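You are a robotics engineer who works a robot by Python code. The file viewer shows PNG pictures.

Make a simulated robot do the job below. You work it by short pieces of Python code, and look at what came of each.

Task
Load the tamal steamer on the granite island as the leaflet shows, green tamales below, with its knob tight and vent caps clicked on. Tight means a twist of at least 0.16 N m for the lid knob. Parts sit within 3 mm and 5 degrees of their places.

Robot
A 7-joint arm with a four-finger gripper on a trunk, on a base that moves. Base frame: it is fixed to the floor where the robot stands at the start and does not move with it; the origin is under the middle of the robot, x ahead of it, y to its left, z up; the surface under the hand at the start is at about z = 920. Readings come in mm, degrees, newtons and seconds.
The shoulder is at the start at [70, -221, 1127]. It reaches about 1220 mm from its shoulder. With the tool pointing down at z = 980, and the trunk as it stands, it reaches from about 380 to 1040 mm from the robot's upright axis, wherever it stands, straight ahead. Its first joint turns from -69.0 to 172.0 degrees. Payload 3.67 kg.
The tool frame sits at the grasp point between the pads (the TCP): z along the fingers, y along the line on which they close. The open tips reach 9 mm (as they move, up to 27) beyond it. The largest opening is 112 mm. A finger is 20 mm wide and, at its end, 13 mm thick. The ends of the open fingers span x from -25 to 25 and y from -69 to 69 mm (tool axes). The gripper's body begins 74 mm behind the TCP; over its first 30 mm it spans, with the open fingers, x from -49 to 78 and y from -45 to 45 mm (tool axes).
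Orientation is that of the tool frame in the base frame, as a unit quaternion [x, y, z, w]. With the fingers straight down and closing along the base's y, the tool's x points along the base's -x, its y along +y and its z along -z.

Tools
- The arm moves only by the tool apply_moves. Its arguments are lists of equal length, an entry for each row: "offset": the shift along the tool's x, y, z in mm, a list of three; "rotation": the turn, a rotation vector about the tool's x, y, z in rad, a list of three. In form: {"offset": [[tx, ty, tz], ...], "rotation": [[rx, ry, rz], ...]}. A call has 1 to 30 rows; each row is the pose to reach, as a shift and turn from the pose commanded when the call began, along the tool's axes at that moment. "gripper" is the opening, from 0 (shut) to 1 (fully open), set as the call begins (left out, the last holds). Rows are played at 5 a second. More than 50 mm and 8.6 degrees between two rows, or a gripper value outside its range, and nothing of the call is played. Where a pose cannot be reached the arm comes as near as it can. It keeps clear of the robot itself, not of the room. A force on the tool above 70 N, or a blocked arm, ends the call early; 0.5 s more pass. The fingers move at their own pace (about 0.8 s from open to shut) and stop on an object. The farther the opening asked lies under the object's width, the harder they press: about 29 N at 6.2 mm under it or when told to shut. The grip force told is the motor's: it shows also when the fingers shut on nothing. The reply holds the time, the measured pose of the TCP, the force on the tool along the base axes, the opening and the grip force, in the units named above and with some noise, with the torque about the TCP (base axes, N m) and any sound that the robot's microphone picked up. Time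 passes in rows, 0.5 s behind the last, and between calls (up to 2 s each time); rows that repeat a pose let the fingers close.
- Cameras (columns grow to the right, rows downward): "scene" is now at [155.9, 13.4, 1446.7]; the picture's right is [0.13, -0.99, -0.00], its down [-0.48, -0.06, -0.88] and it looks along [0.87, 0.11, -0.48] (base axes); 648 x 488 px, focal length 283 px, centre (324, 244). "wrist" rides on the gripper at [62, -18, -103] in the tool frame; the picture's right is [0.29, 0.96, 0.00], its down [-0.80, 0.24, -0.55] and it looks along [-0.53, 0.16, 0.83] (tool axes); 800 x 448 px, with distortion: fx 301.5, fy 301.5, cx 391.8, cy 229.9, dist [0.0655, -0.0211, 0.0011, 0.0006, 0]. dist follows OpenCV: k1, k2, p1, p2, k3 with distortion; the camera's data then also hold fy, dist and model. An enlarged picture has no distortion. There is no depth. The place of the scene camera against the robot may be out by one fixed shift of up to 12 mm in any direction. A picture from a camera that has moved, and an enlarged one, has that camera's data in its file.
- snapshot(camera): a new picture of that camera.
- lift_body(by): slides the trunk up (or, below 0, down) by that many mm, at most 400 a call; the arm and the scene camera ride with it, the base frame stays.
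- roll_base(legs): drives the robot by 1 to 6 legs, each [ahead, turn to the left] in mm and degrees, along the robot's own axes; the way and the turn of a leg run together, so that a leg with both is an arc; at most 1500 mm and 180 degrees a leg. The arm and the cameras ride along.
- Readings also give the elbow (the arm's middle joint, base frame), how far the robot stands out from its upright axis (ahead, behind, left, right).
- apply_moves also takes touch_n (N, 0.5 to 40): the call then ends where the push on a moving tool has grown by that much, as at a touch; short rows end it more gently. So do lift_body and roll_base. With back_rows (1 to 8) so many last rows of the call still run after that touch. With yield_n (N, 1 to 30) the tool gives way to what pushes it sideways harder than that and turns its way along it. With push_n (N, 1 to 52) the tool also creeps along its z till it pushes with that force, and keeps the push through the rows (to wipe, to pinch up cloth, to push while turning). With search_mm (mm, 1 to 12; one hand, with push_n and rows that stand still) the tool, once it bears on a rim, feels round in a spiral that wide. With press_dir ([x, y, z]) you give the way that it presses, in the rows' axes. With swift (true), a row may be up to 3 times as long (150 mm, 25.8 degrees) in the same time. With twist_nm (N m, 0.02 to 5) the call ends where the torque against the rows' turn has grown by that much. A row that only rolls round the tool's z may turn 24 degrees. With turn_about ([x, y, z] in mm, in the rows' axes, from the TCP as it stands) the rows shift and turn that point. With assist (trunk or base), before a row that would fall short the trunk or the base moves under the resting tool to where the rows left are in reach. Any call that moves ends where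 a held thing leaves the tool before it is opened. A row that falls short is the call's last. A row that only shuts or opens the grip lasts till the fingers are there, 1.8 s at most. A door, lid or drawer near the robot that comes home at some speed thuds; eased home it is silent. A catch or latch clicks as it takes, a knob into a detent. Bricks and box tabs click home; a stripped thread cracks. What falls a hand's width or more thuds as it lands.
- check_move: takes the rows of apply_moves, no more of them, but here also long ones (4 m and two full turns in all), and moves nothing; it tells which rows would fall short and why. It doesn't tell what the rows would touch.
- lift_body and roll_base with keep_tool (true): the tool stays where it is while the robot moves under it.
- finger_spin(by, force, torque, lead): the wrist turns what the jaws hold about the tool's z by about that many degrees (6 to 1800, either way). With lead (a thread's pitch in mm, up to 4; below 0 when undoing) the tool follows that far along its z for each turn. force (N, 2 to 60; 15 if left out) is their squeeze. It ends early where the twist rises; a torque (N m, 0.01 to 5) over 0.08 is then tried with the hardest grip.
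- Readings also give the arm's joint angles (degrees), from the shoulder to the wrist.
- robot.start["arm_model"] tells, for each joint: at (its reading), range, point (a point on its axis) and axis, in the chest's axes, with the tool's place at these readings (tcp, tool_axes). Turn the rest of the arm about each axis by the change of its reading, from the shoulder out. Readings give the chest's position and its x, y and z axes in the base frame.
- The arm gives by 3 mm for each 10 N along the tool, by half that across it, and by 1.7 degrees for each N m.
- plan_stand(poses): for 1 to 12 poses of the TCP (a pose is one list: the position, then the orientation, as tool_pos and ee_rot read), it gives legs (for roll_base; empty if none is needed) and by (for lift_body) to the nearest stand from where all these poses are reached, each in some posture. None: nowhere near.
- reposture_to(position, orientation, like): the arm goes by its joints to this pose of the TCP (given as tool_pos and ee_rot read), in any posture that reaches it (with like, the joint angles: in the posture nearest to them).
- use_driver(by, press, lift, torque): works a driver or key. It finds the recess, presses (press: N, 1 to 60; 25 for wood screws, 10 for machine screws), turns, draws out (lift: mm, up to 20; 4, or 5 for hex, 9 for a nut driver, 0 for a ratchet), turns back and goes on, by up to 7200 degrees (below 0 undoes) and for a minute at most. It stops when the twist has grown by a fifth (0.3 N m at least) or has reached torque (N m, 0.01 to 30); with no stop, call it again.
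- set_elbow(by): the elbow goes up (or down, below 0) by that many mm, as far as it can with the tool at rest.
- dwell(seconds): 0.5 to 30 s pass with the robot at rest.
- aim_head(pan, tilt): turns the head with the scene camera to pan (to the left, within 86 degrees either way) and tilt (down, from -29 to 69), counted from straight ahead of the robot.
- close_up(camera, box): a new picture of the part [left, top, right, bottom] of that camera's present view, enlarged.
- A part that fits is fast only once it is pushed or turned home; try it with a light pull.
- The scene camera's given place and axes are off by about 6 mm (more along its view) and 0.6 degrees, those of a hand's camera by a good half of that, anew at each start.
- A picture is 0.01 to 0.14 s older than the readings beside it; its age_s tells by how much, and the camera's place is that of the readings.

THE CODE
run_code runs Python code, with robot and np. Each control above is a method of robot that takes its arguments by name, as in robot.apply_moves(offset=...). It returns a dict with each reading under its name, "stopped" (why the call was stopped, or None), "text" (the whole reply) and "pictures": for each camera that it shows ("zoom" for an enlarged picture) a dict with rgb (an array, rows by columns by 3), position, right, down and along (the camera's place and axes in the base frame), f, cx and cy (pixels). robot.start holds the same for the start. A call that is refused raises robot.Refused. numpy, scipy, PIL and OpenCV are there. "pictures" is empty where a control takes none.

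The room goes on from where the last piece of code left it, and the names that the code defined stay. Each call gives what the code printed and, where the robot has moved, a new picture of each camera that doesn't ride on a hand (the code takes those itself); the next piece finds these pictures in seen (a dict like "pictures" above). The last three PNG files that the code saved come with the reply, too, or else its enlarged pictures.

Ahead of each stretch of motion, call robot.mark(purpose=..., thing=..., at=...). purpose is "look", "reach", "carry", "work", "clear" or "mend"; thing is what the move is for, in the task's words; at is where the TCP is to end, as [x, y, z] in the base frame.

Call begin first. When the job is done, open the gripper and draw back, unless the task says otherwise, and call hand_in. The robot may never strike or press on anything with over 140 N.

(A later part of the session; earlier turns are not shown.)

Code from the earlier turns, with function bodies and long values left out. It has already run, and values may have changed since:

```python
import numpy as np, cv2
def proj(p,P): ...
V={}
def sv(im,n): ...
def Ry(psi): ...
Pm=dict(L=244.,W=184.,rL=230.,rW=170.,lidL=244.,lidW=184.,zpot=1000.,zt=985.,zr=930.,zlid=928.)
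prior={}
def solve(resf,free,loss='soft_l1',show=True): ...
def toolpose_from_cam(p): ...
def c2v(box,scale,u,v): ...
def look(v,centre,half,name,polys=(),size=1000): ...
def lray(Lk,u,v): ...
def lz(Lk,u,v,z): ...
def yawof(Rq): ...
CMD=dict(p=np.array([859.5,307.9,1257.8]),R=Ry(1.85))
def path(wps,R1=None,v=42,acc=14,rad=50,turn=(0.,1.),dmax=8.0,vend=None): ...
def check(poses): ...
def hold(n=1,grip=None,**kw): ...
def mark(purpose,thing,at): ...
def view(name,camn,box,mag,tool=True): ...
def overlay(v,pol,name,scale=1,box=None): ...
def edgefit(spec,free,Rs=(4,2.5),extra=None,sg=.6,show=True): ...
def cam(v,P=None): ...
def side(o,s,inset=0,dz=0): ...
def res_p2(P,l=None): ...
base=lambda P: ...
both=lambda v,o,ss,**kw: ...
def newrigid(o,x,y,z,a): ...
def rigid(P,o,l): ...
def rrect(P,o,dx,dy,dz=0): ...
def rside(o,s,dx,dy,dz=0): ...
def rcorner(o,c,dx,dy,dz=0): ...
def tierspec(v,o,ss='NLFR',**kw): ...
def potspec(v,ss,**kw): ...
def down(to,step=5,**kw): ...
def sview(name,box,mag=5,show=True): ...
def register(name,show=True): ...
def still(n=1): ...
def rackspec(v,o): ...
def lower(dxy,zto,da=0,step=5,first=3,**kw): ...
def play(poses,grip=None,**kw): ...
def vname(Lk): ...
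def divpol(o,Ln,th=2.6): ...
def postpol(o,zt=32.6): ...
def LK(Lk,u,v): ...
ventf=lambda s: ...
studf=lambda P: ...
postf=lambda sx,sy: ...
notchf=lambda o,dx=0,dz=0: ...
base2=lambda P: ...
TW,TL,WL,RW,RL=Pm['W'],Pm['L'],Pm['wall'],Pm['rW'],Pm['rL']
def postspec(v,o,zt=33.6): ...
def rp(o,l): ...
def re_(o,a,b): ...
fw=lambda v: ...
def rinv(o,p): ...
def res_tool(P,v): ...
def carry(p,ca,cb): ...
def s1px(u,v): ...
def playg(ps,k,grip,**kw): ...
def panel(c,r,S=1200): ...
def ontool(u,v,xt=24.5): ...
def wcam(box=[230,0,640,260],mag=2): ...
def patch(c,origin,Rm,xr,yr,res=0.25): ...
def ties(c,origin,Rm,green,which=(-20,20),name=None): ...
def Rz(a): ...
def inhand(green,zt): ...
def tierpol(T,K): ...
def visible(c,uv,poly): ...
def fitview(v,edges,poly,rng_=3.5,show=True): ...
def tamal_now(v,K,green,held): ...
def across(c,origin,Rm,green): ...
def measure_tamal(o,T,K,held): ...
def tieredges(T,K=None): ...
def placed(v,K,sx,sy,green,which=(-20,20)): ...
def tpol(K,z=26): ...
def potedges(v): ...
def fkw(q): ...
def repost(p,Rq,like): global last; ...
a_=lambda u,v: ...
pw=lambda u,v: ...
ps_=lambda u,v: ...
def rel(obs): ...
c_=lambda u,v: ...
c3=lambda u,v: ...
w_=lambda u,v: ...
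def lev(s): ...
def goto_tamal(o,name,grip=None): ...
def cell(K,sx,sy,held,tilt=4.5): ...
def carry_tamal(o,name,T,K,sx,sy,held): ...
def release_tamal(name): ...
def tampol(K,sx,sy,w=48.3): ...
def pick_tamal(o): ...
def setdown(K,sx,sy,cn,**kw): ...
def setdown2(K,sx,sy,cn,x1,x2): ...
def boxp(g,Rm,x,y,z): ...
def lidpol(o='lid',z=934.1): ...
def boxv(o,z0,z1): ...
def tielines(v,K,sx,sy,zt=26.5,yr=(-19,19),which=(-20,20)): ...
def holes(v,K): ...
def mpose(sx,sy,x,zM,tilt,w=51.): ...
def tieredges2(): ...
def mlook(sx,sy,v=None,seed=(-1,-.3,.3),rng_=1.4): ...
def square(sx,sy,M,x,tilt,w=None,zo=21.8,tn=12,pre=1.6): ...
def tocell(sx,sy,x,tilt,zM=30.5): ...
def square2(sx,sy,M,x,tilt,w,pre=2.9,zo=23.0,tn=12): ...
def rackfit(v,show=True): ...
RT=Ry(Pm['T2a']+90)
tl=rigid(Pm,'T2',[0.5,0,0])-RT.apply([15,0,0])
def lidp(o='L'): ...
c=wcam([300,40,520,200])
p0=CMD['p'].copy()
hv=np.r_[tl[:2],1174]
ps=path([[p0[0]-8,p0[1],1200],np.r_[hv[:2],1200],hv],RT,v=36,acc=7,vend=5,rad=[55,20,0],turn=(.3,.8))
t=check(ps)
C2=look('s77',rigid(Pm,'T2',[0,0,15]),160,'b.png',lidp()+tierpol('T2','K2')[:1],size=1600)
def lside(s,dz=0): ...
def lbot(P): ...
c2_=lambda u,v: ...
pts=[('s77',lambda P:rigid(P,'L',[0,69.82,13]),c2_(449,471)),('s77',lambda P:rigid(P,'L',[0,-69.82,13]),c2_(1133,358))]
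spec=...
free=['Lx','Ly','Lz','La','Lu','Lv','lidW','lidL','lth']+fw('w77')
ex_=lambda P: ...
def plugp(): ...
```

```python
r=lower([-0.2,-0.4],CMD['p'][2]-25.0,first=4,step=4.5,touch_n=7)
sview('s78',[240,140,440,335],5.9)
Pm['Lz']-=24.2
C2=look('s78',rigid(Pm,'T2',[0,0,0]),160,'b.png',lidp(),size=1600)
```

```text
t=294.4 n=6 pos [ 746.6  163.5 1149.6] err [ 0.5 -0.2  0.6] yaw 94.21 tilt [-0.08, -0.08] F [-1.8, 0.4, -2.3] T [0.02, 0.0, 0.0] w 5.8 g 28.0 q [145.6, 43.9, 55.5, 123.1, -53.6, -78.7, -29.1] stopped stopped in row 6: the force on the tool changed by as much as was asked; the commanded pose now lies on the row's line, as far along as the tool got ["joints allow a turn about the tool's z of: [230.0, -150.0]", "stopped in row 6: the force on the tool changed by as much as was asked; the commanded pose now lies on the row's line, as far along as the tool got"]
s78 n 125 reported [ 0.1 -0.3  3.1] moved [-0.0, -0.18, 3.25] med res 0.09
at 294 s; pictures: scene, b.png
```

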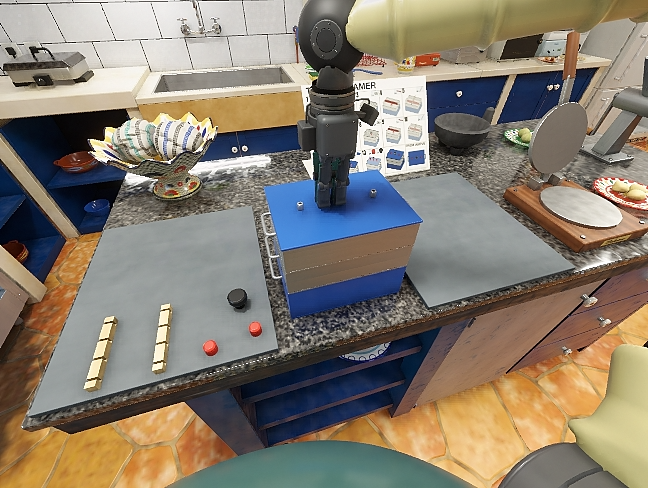

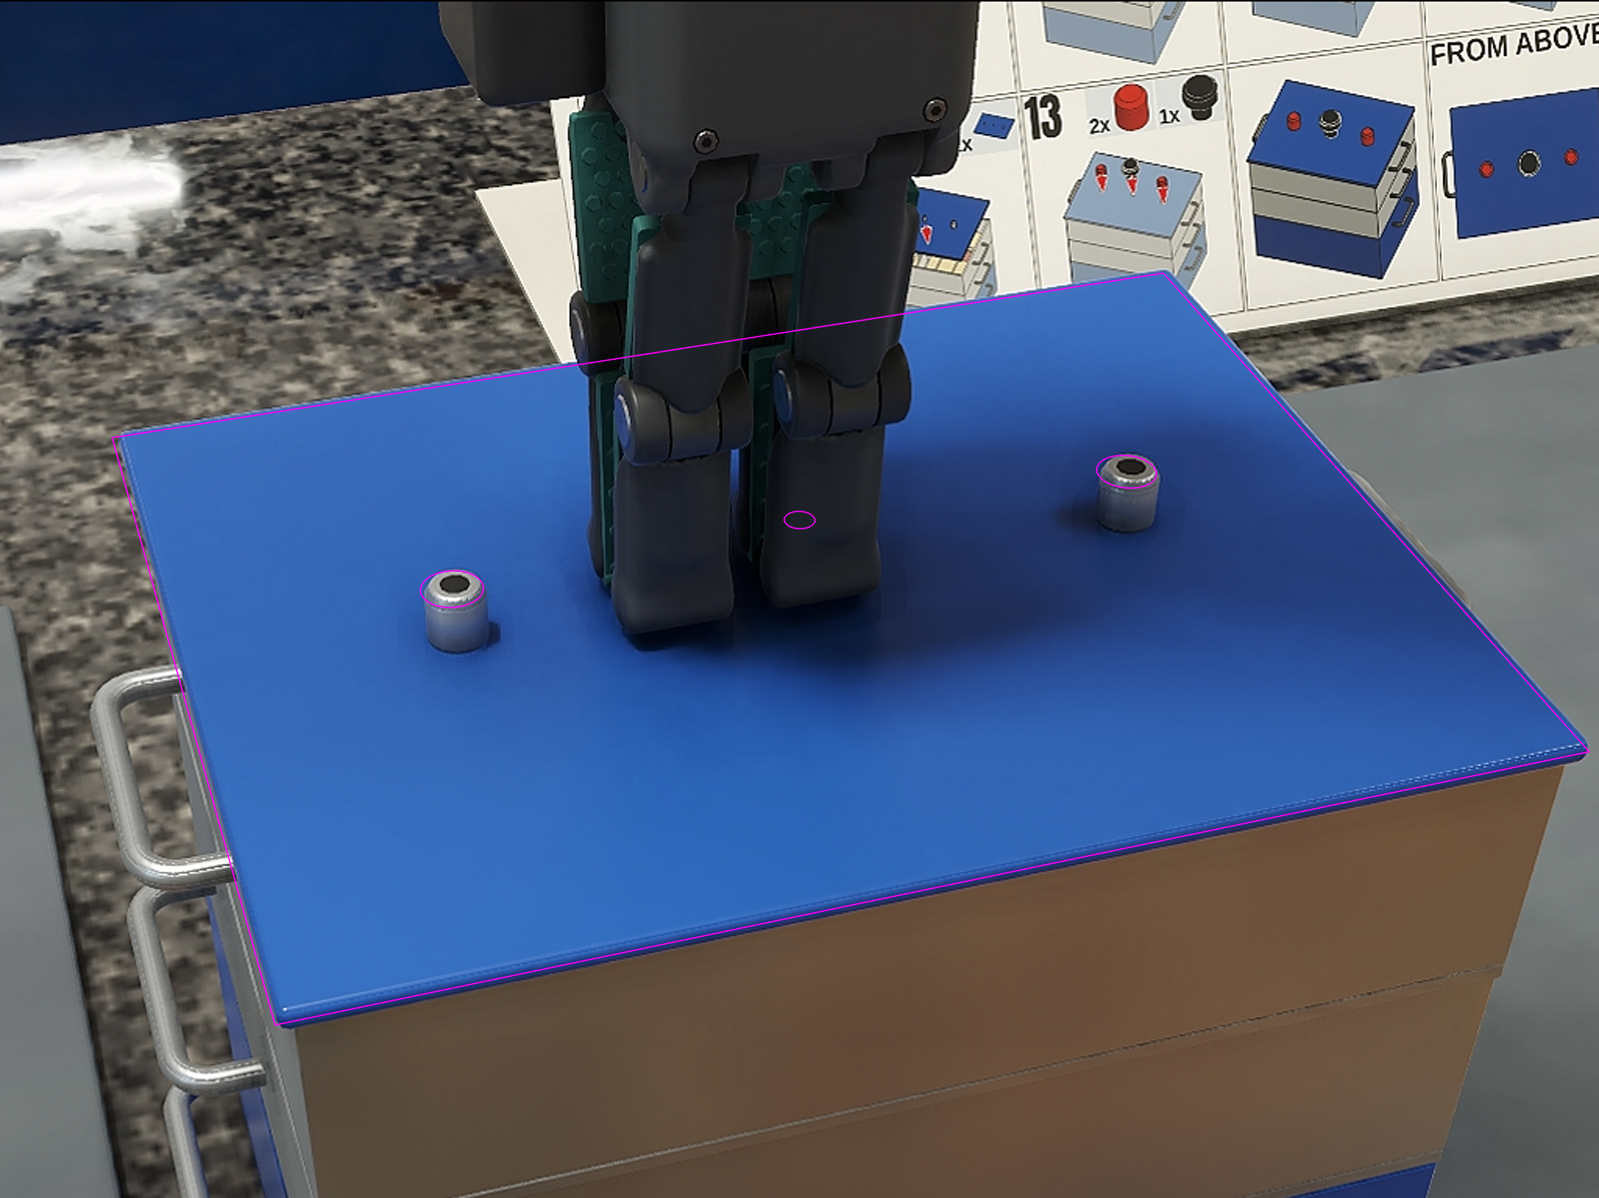

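```python
mark('clear','lid',CMD['p']+[0,0,40]);r=hold(1,grip=36)
sview('s79',[240,140,440,335],5.9)
C2=look('s79',rigid(Pm,'T2',[0,0,0]),160,'b.png',[],size=1600)
sview('s80',[180,270,290,375],5.9)
cp={'c1':np.array([632.3,333,950.7]),'c2':np.array([611.8,413,950.6]),'kn':np.array([700.3,363.5,963.8])}
def cyl(c_,r_,zs): return [np.array([[c_[0]+r_*np.cos(t),c_[1]+r_*np.sin(t),c_[2]+z] for t in np.linspace(0,2*np.pi,37)]) for z in zs]
A=overlay('s80',cyl(cp['c1'],11,(0,-20.3))+cyl(cp['c2'],11,(0,-20.3))+cyl(cp['kn'],19,(-2,-13)),'a.png',2.2)
```

```text
t=295.0 n=1 pos [ 746.4  163.7 1149.7] err [0.3 0.  0.1] yaw 94.21 tilt [-0.08, -0.08] F [-0.1, 0.4, 0.1] T [0.01, 0.0, -0.01] w 36.0 g 0.0 q [145.6, 43.9, 55.5, 123.1, -53.6, -78.7, -29.0] stopped None ['mean force: [-0.07, 0.07, -0.91]', "joints allow a turn about the tool's z of: [230.0, -150.0]"]
s79 n 123 reported [ 0.1 -0.4  3.2] moved [0.04, -0.11, 3.36] med res 0.09
s80 n 17 reported [ 0.1 -0.4  3.2] moved [0.11, -0.44, 3.15] med res 0.14
at 295 s; pictures: scene, b.png, a.png
```

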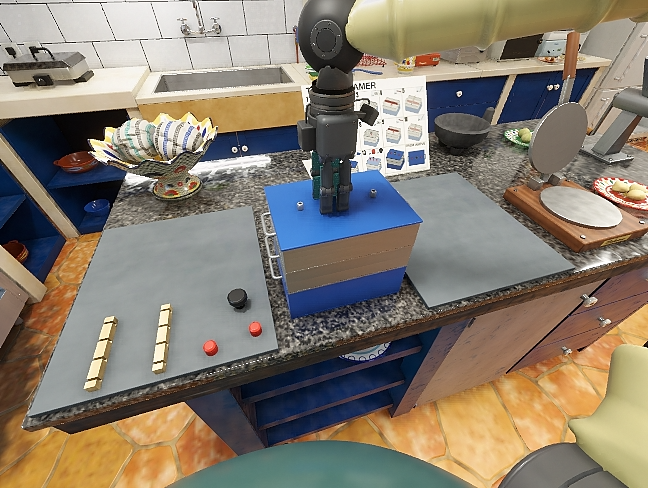

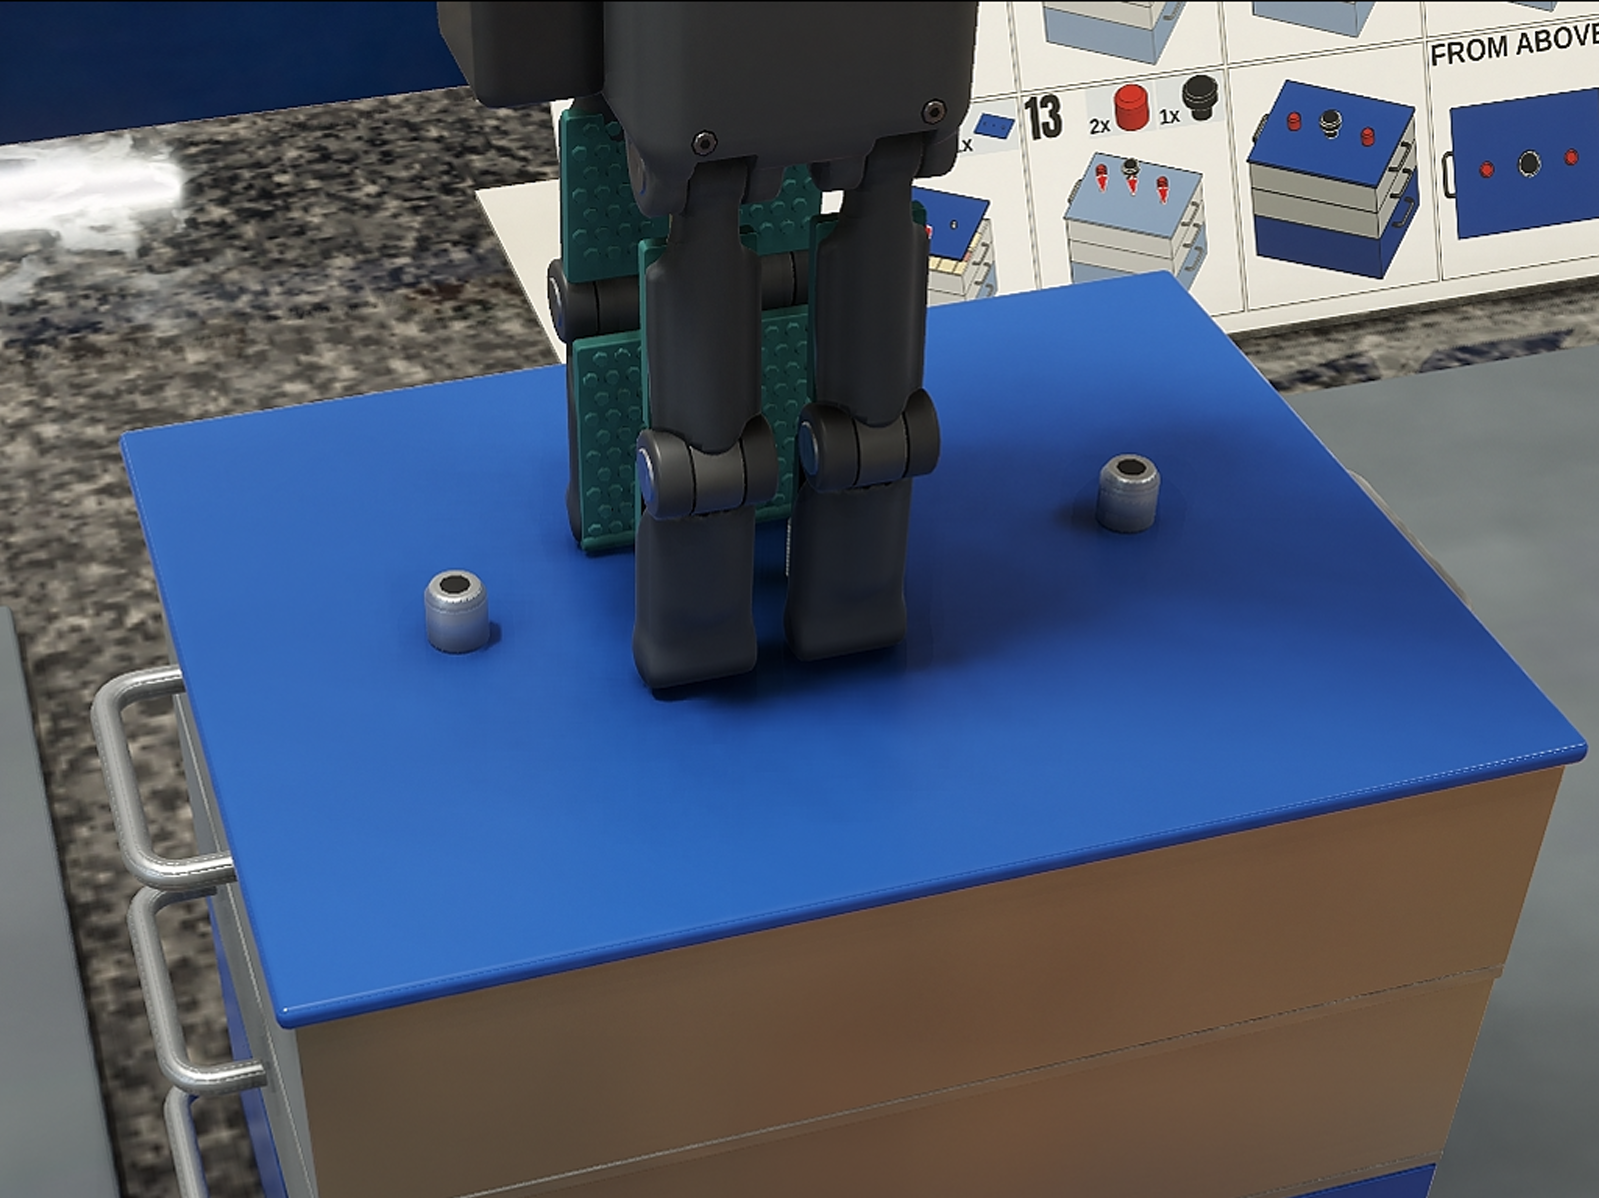

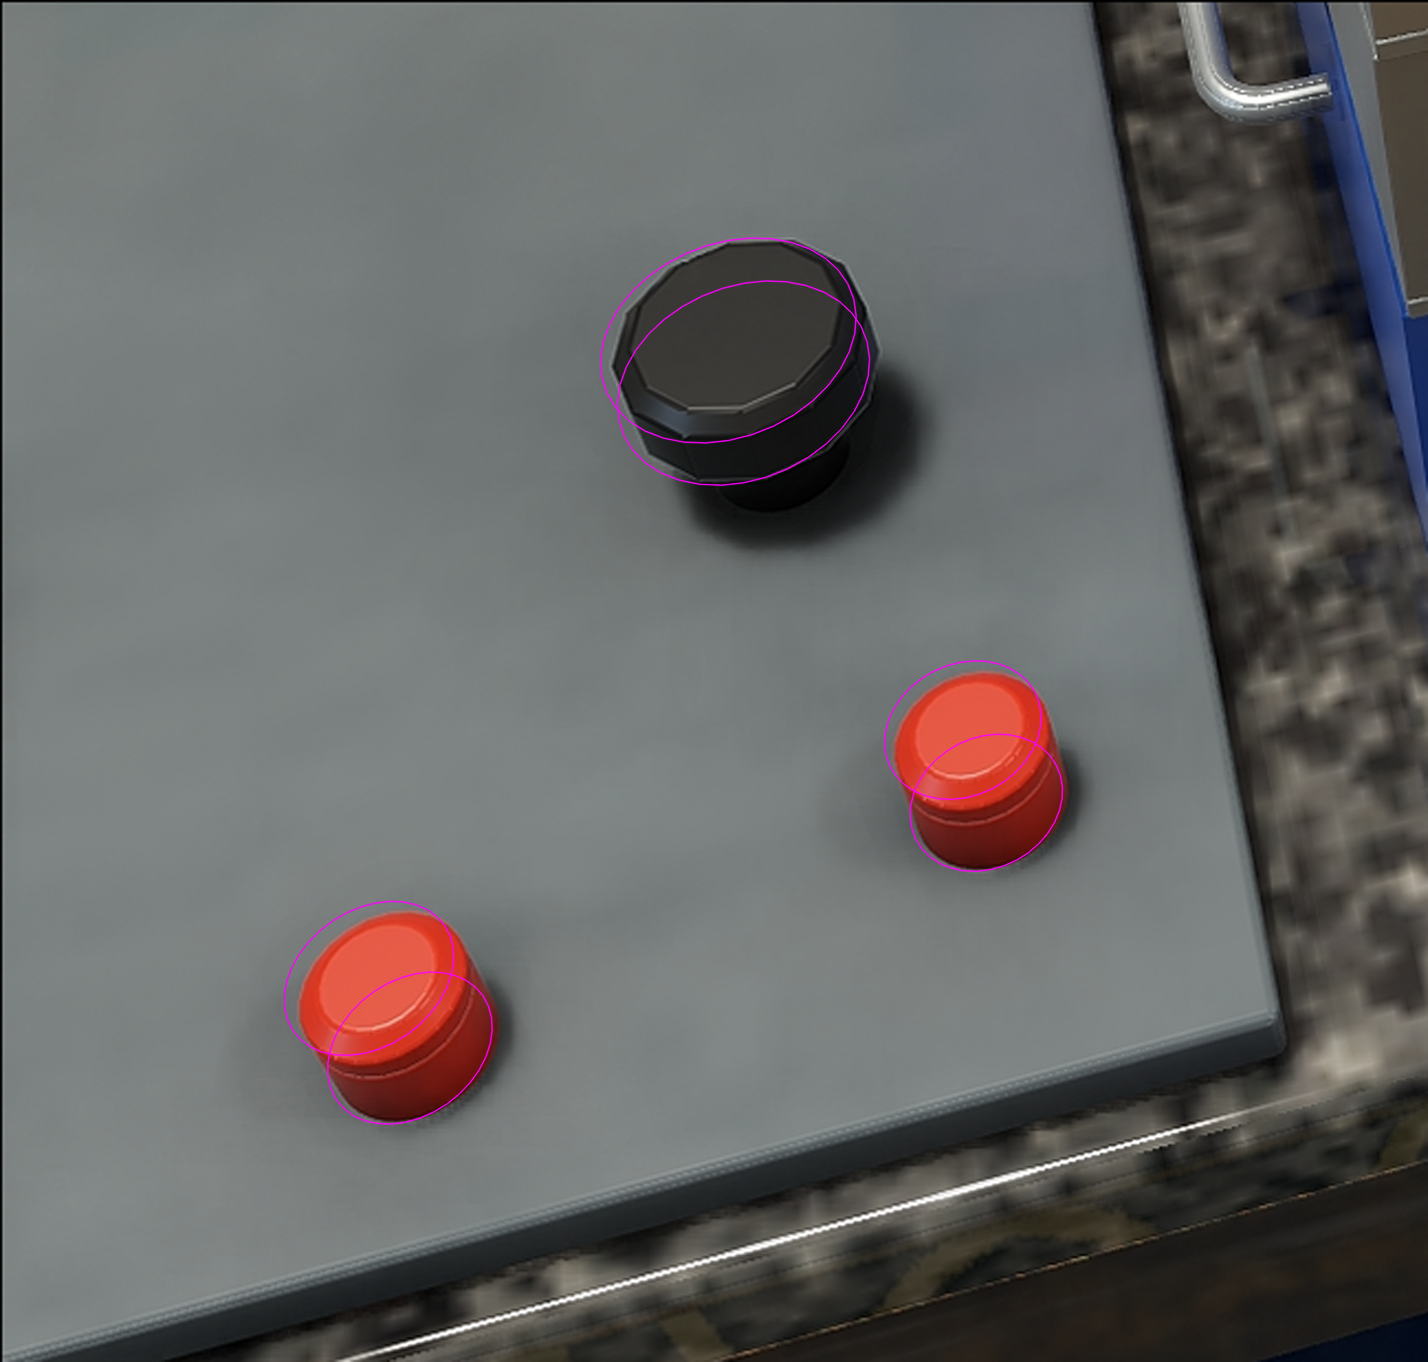

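```python
cp['c1']=lz(A,969,731,950.7);cp['c2']=lz(A,378,977,950.7);cp['kn']=lz(A,736,327,963.8);print(cp)
kv=[lz(A,*uv,963.8) for uv in((687,409),(738,409),(795,386),(832,345),(633,358),(648,390),(733,244),(780,244))];print([(round(np.degrees(np.arctan2(*(q-cp['kn'])[1::-1]))%30,1),round(np.linalg.norm(q-cp['kn']),1)) for q in kv])
def lidfit(v,C_,pl,pr,free=['Lx','Ly','Lz','La','Lu','Lv']):
    pts=[(v,rp('L',[0,s*69.82,13]),np.array(c2v(C_['box'],C_['sc'],*uv))) for s,uv in((1,pl),(-1,pr)) if uv]
    ex_=lambda P:np.concatenate([(proj(cam(v,P),fn(P))[0]-uv)/.5 for v,fn,uv in pts]) if pts else []
    spec=[(v,lside('F',-.3),dict(t=(.02,.35))),(v,lside('R',-.3),{}),(v,lside('L',-.3),dict(t=(.62,.98))),(v,lbot,dict(t=(.02,.98)))]
    edgefit(spec,free,Rs=(5,3,2.5),extra=ex_ if pts else None)
    print('lid in tier',rinv('T2',rigid(Pm,'L',[0,0,0])),'in pot',rinv('P0',rigid(Pm,'L',[0,0,0])))
Pm['Lx']+=.8;Pm['Ly']-=.6
lidfit('s79',C2,(454,584),(1131,467))
print('vents',rigid(Pm,'L',[0,69.82,13]),rigid(Pm,'L',[0,-69.82,13]))
Rc4=Ry(4.);gc=np.r_[cp['c1'][:2],963.2];p0=CMD['p'].copy()
ps=path([np.r_[p0[:2],1186],[650,325,1186],gc+[0,0,130],gc+[0,0,42]],Rc4,v=44,acc=13,rad=[18,60,45,0],turn=(.08,.62),dmax=8.2)
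print(check(ps));print([(np.round(p).tolist(),round(yawof(R_))) for p,R_ in ps])
```

```text
{'c1': array([631.7, 332.1, 950.7]), 'c2': array([611.4, 411.8, 950.7]), 'kn': array([700.5, 362. , 963.8])}
[(np.float64(2.6), np.float64(15.4)), (np.float64(1.2), np.float64(15.4)), (np.float64(3.7), np.float64(15.6)), (np.float64(5.3), np.float64(15.6)), (np.float64(9.3), np.float64(15.4)), (np.float64(4.9), np.float64(15.7)), (np.float64(1.7), np.float64(16.2)), (np.float64(5.6), np.float64(16.1))]
Lx=747.99(0.36)  Ly=149.20(0.11)  Lz=1120.28(0.25)  La=4.40(0.10)  Lu=0.09(0.09)  Lv=-0.07(0.08)
edges n/med/sd: 24/-0.2/0.1 24/0.2/0.4 24/-0.1/0.5 24/0.4/0.2
lid in tier [1.1 0.  4.5] in pot [ -0.8  -0.4 116.8]
vents [ 742.6  218.8 1133.4] [ 753.3   79.6 1133.2]
every row is in reach
[([746.0, 164.0, 1155.0], 94), ([746.0, 164.0, 1173.0], 94), ([735.0, 182.0, 1186.0], 92), ([725.0, 198.0, 1186.0], 84), ([718.0, 211.0, 1186.0], 76), ([711.0, 223.0, 1186.0], 68), ([703.0, 235.0, 1186.0], 61), ([696.0, 247.0, 1186.0], 53), ([689.0, 260.0, 1186.0], 45), ([682.0, 272.0, 1186.0], 37), ([674.0, 284.0, 1185.0], 30), ([667.0, 296.0, 1183.0], 22), ([659.0, 307.0, 1178.0], 14), ([650.0, 320.0, 1166.0], 6), ([641.0, 329.0, 1138.0], 4), ([634.0, 331.0, 1098.0], 4), ([632.0, 332.0, 1058.0], 4), ([632.0, 332.0, 1029.0], 4), ([632.0, 332.0, 1011.0], 4), ([632.0, 332.0, 1005.0], 4)]
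at 295 s; pictures: scene
```

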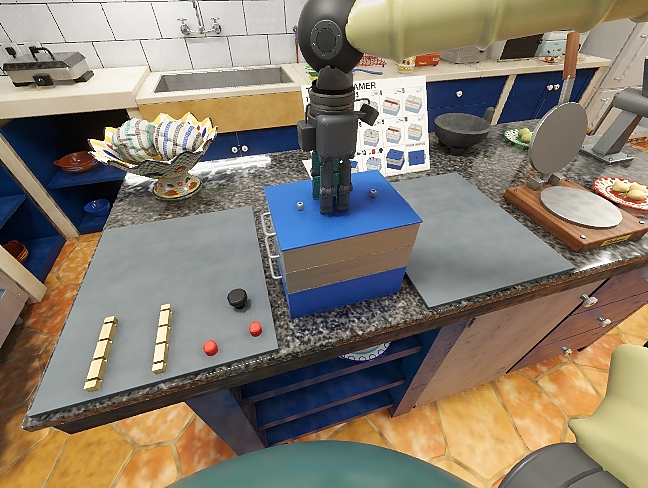

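```python
mark('reach','first vent cap',gc)
r=play(ps);print(r['elbow'])
view('w81','wrist',[200,0,700,300],2.5);B=overlay('w81',cyl(cp['c1'],8.2,(0,))+cyl(cp['c1'],11,(-20.3,))+cyl(cp['kn'],15.6,(0,))+cyl(cp['c2'],8.2,(0,)),'a.png')
```

```text
t=299.5 n=20 pos [ 631.7  332.5 1004.4] err [-0.   0.4 -0.8] yaw 3.90 tilt [-0.12, 0.11] F [0.6, 1.0, -0.7] T [0.0, 0.0, 0.01] w 36.0 g 0.1 q [149.5, 13.2, 47.8, 134.8, -47.9, -43.0, 77.4] stopped None ["joints allow a turn about the tool's z of: [140.0, -270.0]"]
[552.1, -3.7, 1563.6]
at 299 s; pictures: scene, a.png
```

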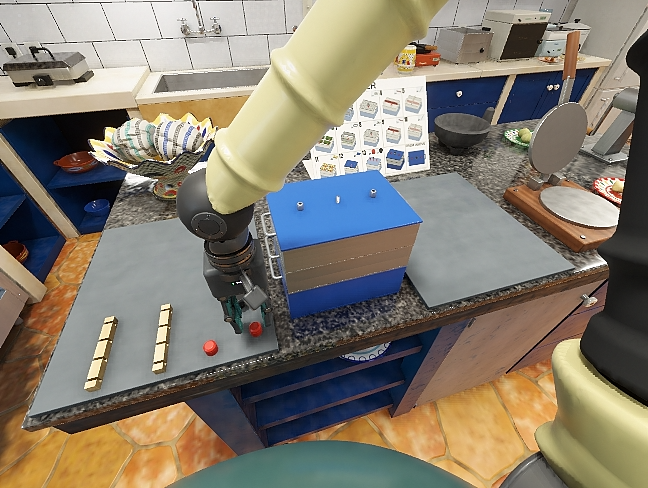

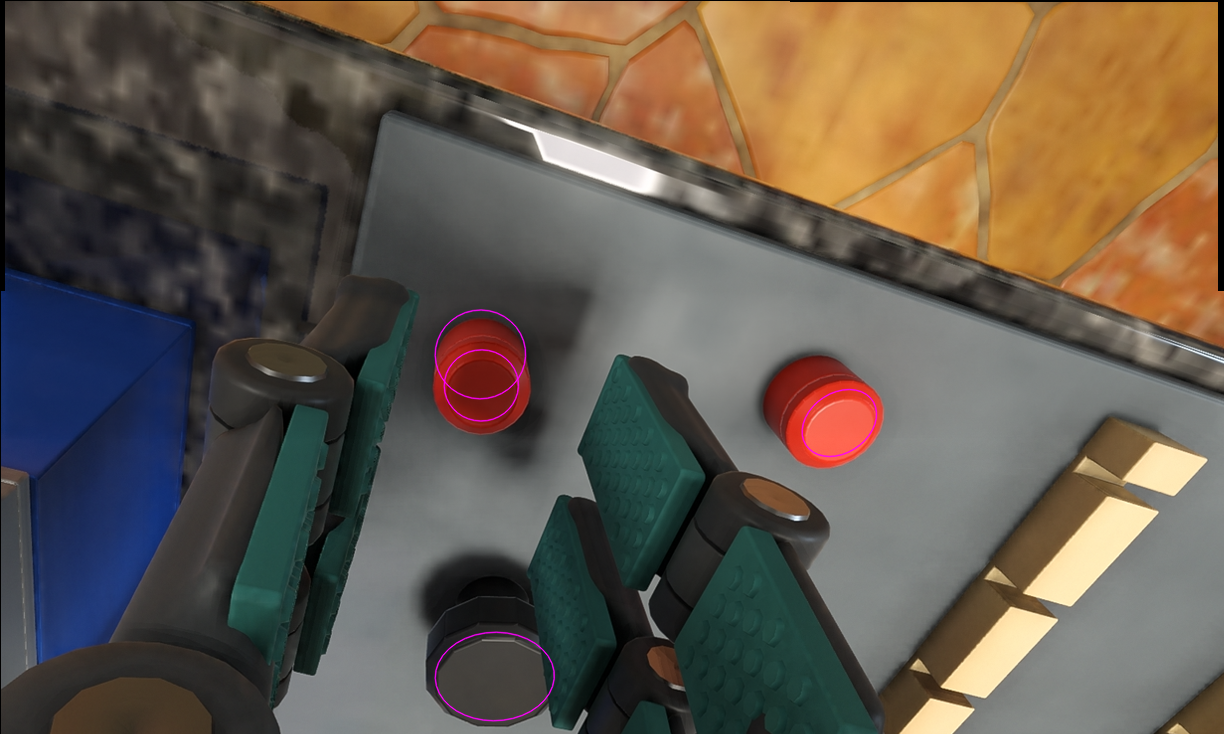

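```python
def toolrel(v,X): a,b=toolpose_from_cam(V[v]);return np.array(X)-a
d=toolrel('w81',lz(B,481,391.5,950.7));print('cap from tool',d)
gc=np.r_[CMD['p'][:2]+d[:2]*.8,963.4]
r=play(path([gc],v=20,acc=9,vend=6));assert not r['stopped']
r=hold(1,grip=0)
view('w82','wrist',[290,40,530,240],4);B=overlay('w82',[],'a.png')
sview('s82',[200,280,290,360],5.9);A=look('s82',cp['c1'],40,'b.png')
```

```text
cap from tool [ -1.3   0.5 -54.5]
t=300.7 n=5 pos [629.8 332.7 964. ] err [-0.9  0.2  0.6] yaw 3.90 tilt [-0.0, 0.11] F [0.1, -0.3, -0.3] T [-0.01, -0.01, 0.0] w 36.0 g 0.0 q [147.4, 9.4, 44.9, 135.8, -51.9, -37.3, 80.5] stopped None ["joints allow a turn about the tool's z of: [150.0, -270.0]"]
t=301.3 n=1 pos [629.9 332.3 964. ] err [-0.8 -0.2  0.6] yaw 3.90 tilt [0.11, 0.12] F [-1.2, -0.7, -0.6] T [-0.01, 0.03, 0.02] w 18.7 g 28.6 q [147.4, 9.5, 44.9, 135.8, -52.0, -37.3, 80.4] stopped None ['mean force: [0.08, -0.11, -0.36]', "joints allow a turn about the tool's z of: [150.0, -270.0]"]
s82 n 21 reported [ 0.  -0.1  3.8] moved [0.09, -0.13, 3.8] med res 0.17
at 301 s; pictures: scene, a.png, b.png
```

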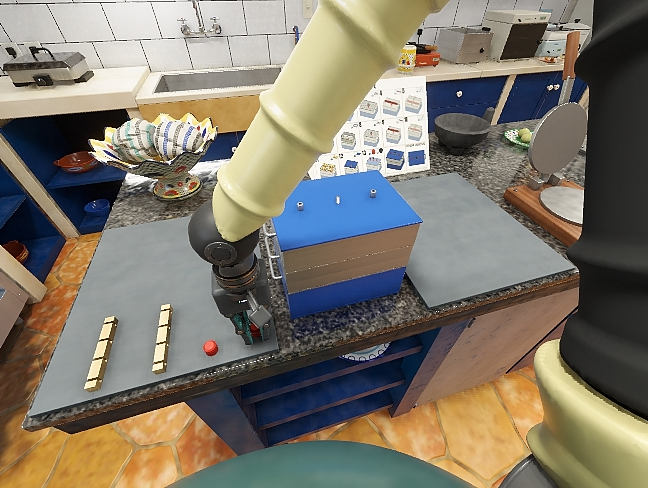

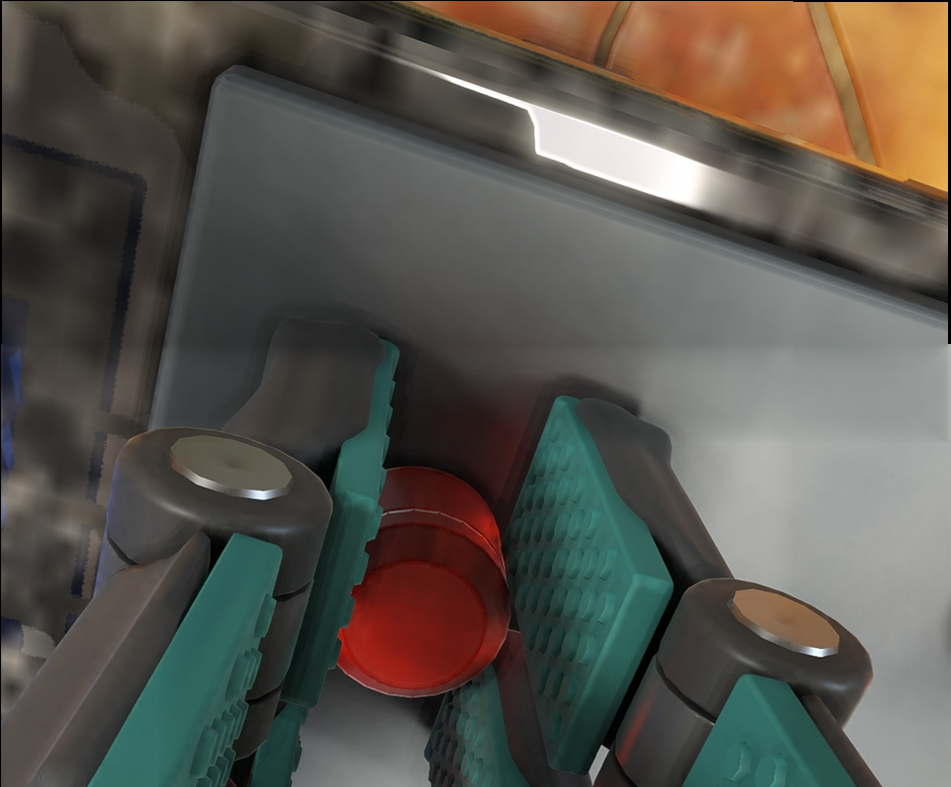

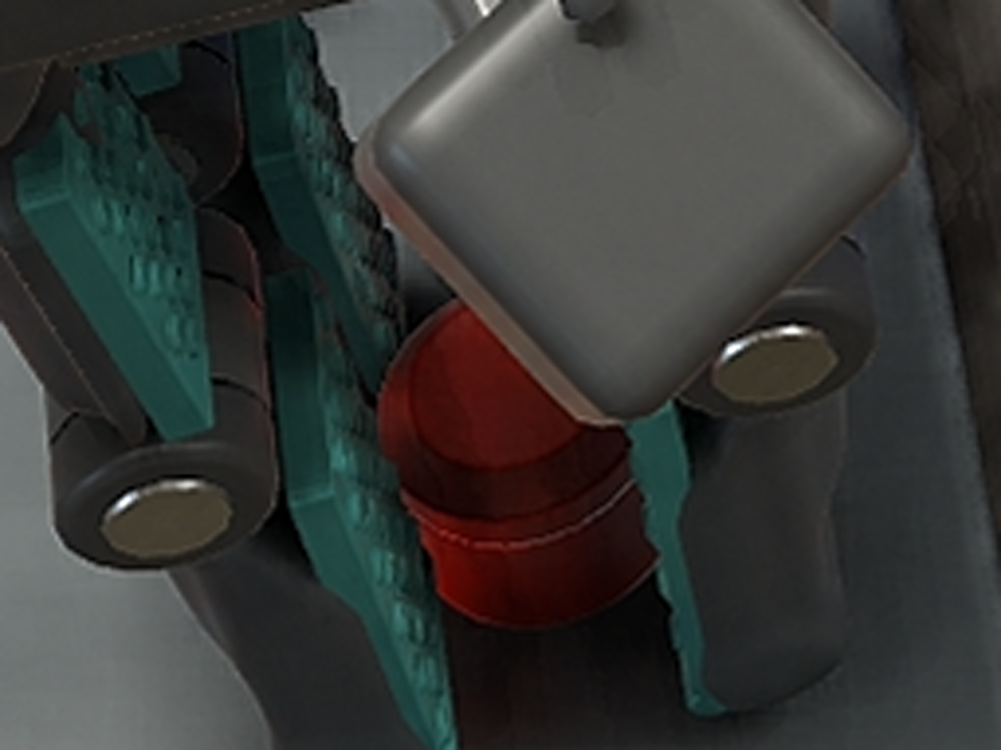

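```python
def intool(v,C_,uv,zt):
    a,b=toolpose_from_cam(V[v]);o,d=lray(C_,*uv);o,d=b.T@(o-a),b.T@d;return o+d*(zt-o[2])/d[2]
capt=intool('w82',B,(411,621),963.7-950.7);print('cap top in tool',capt)
def carry_cap(s,name,capt):
    vt=rigid(Pm,'L',[0,s*69.82,0]);tg=vt+[0,0,20.3]-Rc4.apply(capt);mark('carry',name,tg);hv=tg+[0,0,20];p0=CMD['p'].copy()
    ps=path([np.r_[p0[:2],1200],np.r_[hv[:2],1200],hv],Rc4,v=44,acc=12,vend=7,rad=[42,22,0]);t=check(ps);assert t.startswith('every'),t
    r=play(ps);print(r['elbow']);assert not r['stopped'];return tg
tg=carry_cap(-1,'first vent cap',capt)
view('w83','wrist',[290,40,530,240],4.5)
def ventp(): return lidp()[1:]+[rigid(Pm,'L',[[6*np.cos(t),y+6*np.sin(t),0] for t in np.linspace(0,2*np.pi,25)]) for y in(69.82,-69.82)]
B=overlay('w83',ventp(),'a.png')
sview('s83',[240,140,440,335],5.9);A=look('s83',rigid(Pm,'L',[0,-69.82,20]),32,'b.png',ventp())
```

```text
cap top in tool [ 0.5 -0.3 13. ]
t=305.0 n=17 pos [ 754.6   80.  1173.8] err [0.7 0.  0.3] yaw 3.90 tilt [0.11, 0.12] F [-1.0, -0.5, -0.4] T [0.05, 0.04, -0.01] w 18.7 g 28.1 q [155.5, 49.1, 44.6, 121.7, -52.2, -81.0, 50.7] stopped None ["joints allow a turn about the tool's z of: [130.0, -230.0]"]
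[455.3, -296.4, 1446.1]
s83 n 120 reported [ 0.  -0.5  3.5] moved [-0.07, -0.48, 3.52] med res 0.10
at 305 s; pictures: scene, a.png, b.png
```

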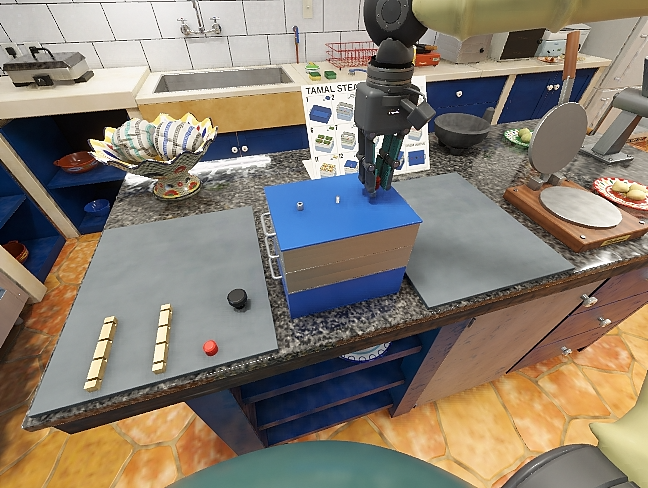

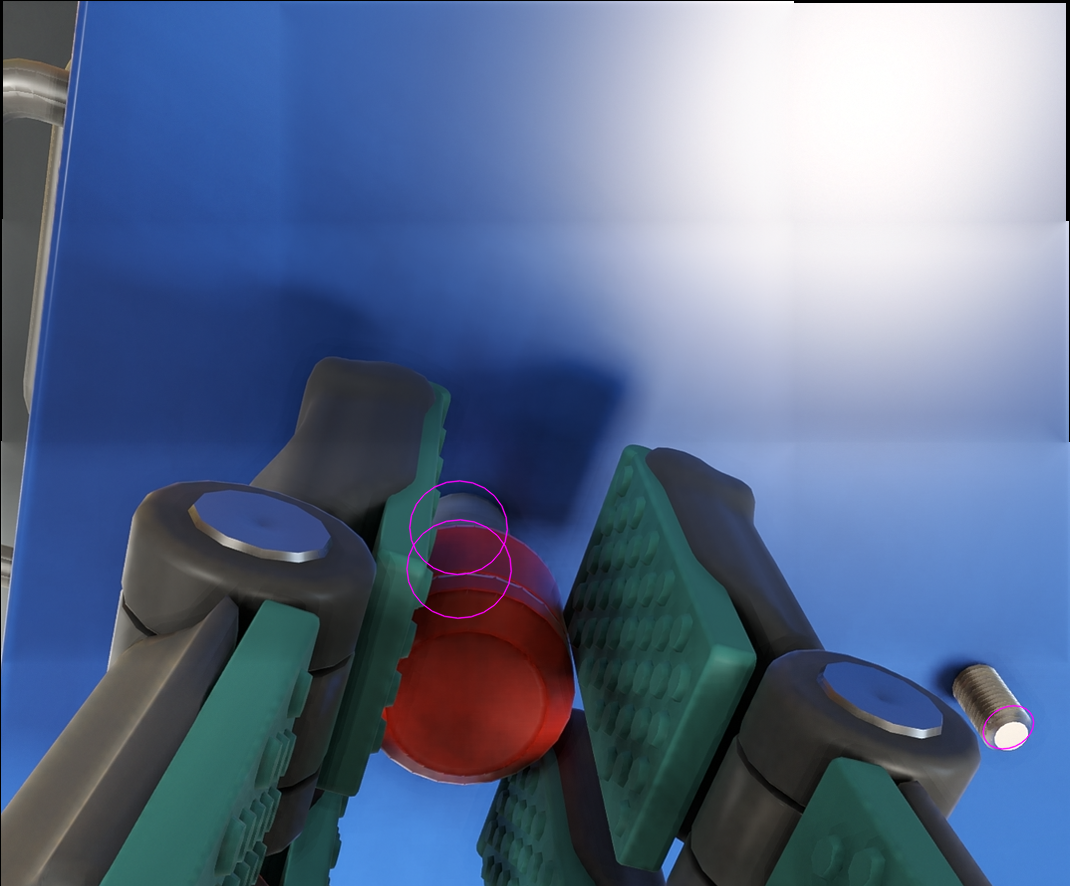

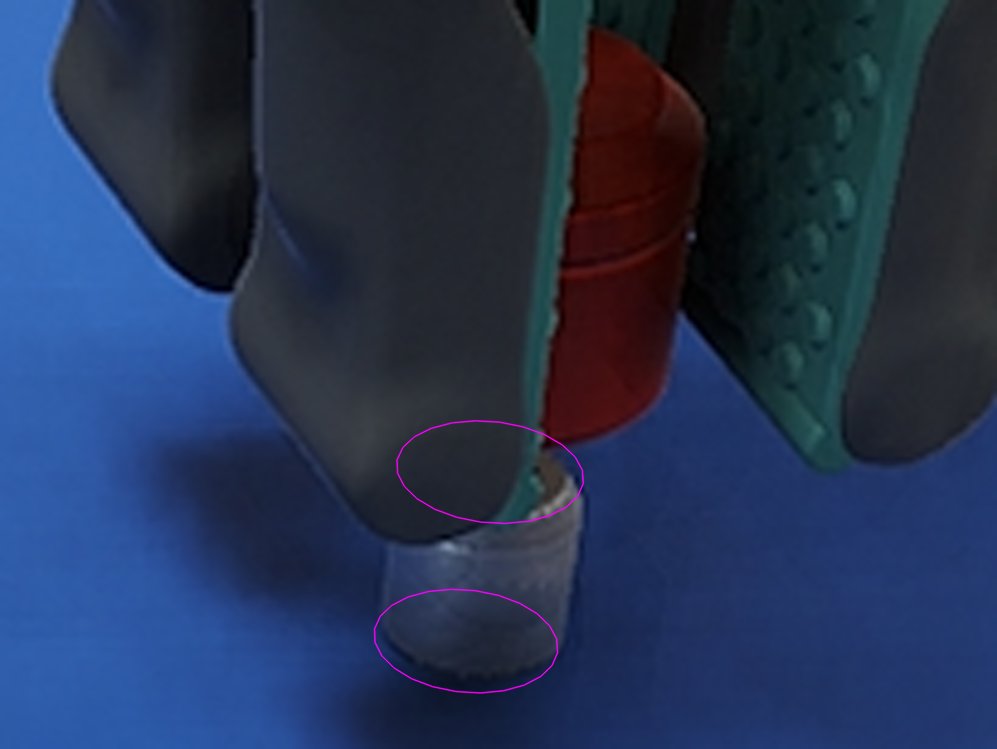

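```python
def capoff(v,C_,studuv,capuv,s):
    a,b=toolpose_from_cam(V[v]);ct=a+b@intool(v,C_,capuv,13.0)
    st=lz(C_,*studuv,Pm['Lz']+15);vt=st+Rz(Pm['La'])@[0,s*69.82,0];print('tool(cam)',a,'stud seen',st,'model',rigid(Pm,'L',[0,0,15]));return ct,(ct-vt)[:2]
ct,d=capoff('w83',B,(1010,735),(462,698),-1);print('cap top',ct,'cap minus vent',d)
vt=rigid(Pm,'L',[0,-69.82,0]);cc=np.r_[vt[:2]+d,ct[2]]
A=look('s83',rigid(Pm,'L',[0,-69.82,20]),32,'b.png',cyl(cc,11,(-2.5,-20.3))+cyl(vt,6,(0,10)))
```

```text
tool(cam) [ 755.2   80.7 1174.7] stud seen [ 748.8  150.  1135.3] model [ 748.   149.2 1135.3]
cap top [ 754.6   80.3 1161.7] cap minus vent [ 0.5 -0.1]
at 305 s; pictures: b.png
```

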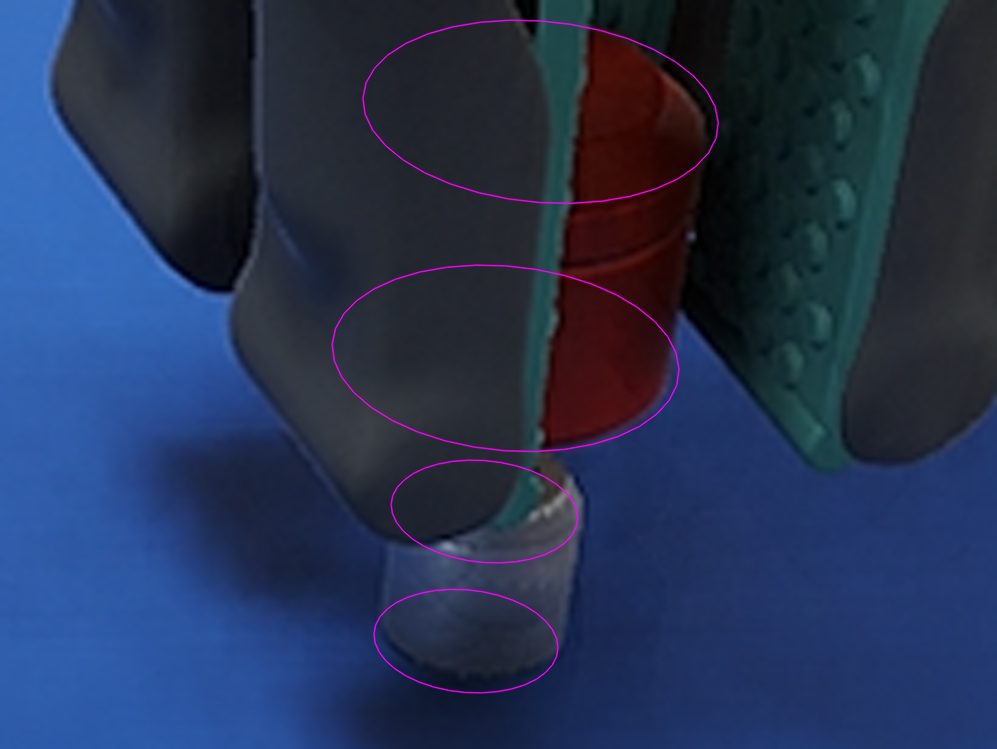

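```python
mark('work','first vent cap',tg)
r=lower([-0.4,-0.3],1147.0,first=4,step=4,touch_n=20)
print(r['text'])
sview('s84',[240,140,440,335],5.9);A=look('s84',rigid(Pm,'L',[0,-69.82,15]),32,'b.png',cyl(vt,10.7,(0,18)))
view('w84','wrist',[290,40,530,240],4.5);B=overlay('w84',[],'a.png')
```

```text
t=306.7 n=7 pos [ 753.2   80.5 1154.1] err [-0.3  0.8  7.1] yaw 3.90 tilt [0.11, 0.12] F [-0.6, -2.5, 16.6] T [0.01, 0.08, -0.07] w 18.7 g 28.8 q [154.3, 49.5, 44.0, 123.0, -53.9, -79.4, 51.5] stopped None ["joints allow a turn about the tool's z of: [140.0, -230.0]", 'heard: snap']
time_s: 306.7
tool_pos: [753.2, 80.5, 1154.1]
ee_rot: [-0.034, 0.999, 0.001, 0.001]
force: [-0.6, -2.5, 16.6]
torque: [0.01, 0.08, -0.07]
width: 18.7
grasp_force: 28.8
joint angles: [154.3, 49.5, 44.0, 123.0, -53.9, -79.4, 51.5]
elbow: [459.3, -296.1, 1440.7]
joints allow a turn about the tool's z of: [140.0, -230.0]
trunk travel left (down, up): [-578.0, 262.0]
robot x, y, heading: [192.3, 295.1, 2.2]
stands out: [613.0, 280.0, 300.0, 696.0]
chest position: [190.9, 295.9, 1131.3]
chest axes: [[0.9995, 0.0311, 0.0007], [-0.0311, 0.9995, 0.0003], [-0.0007, -0.0003, 1.0]]
head pan, tilt: [-14.1, 43.9]
heard: snap
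s84 n 117 reported [-1.1 -0.3  3.9] moved [-1.13, -0.33, 3.96] med res 0.09
at 307 s; pictures: scene, b.png, a.png
```

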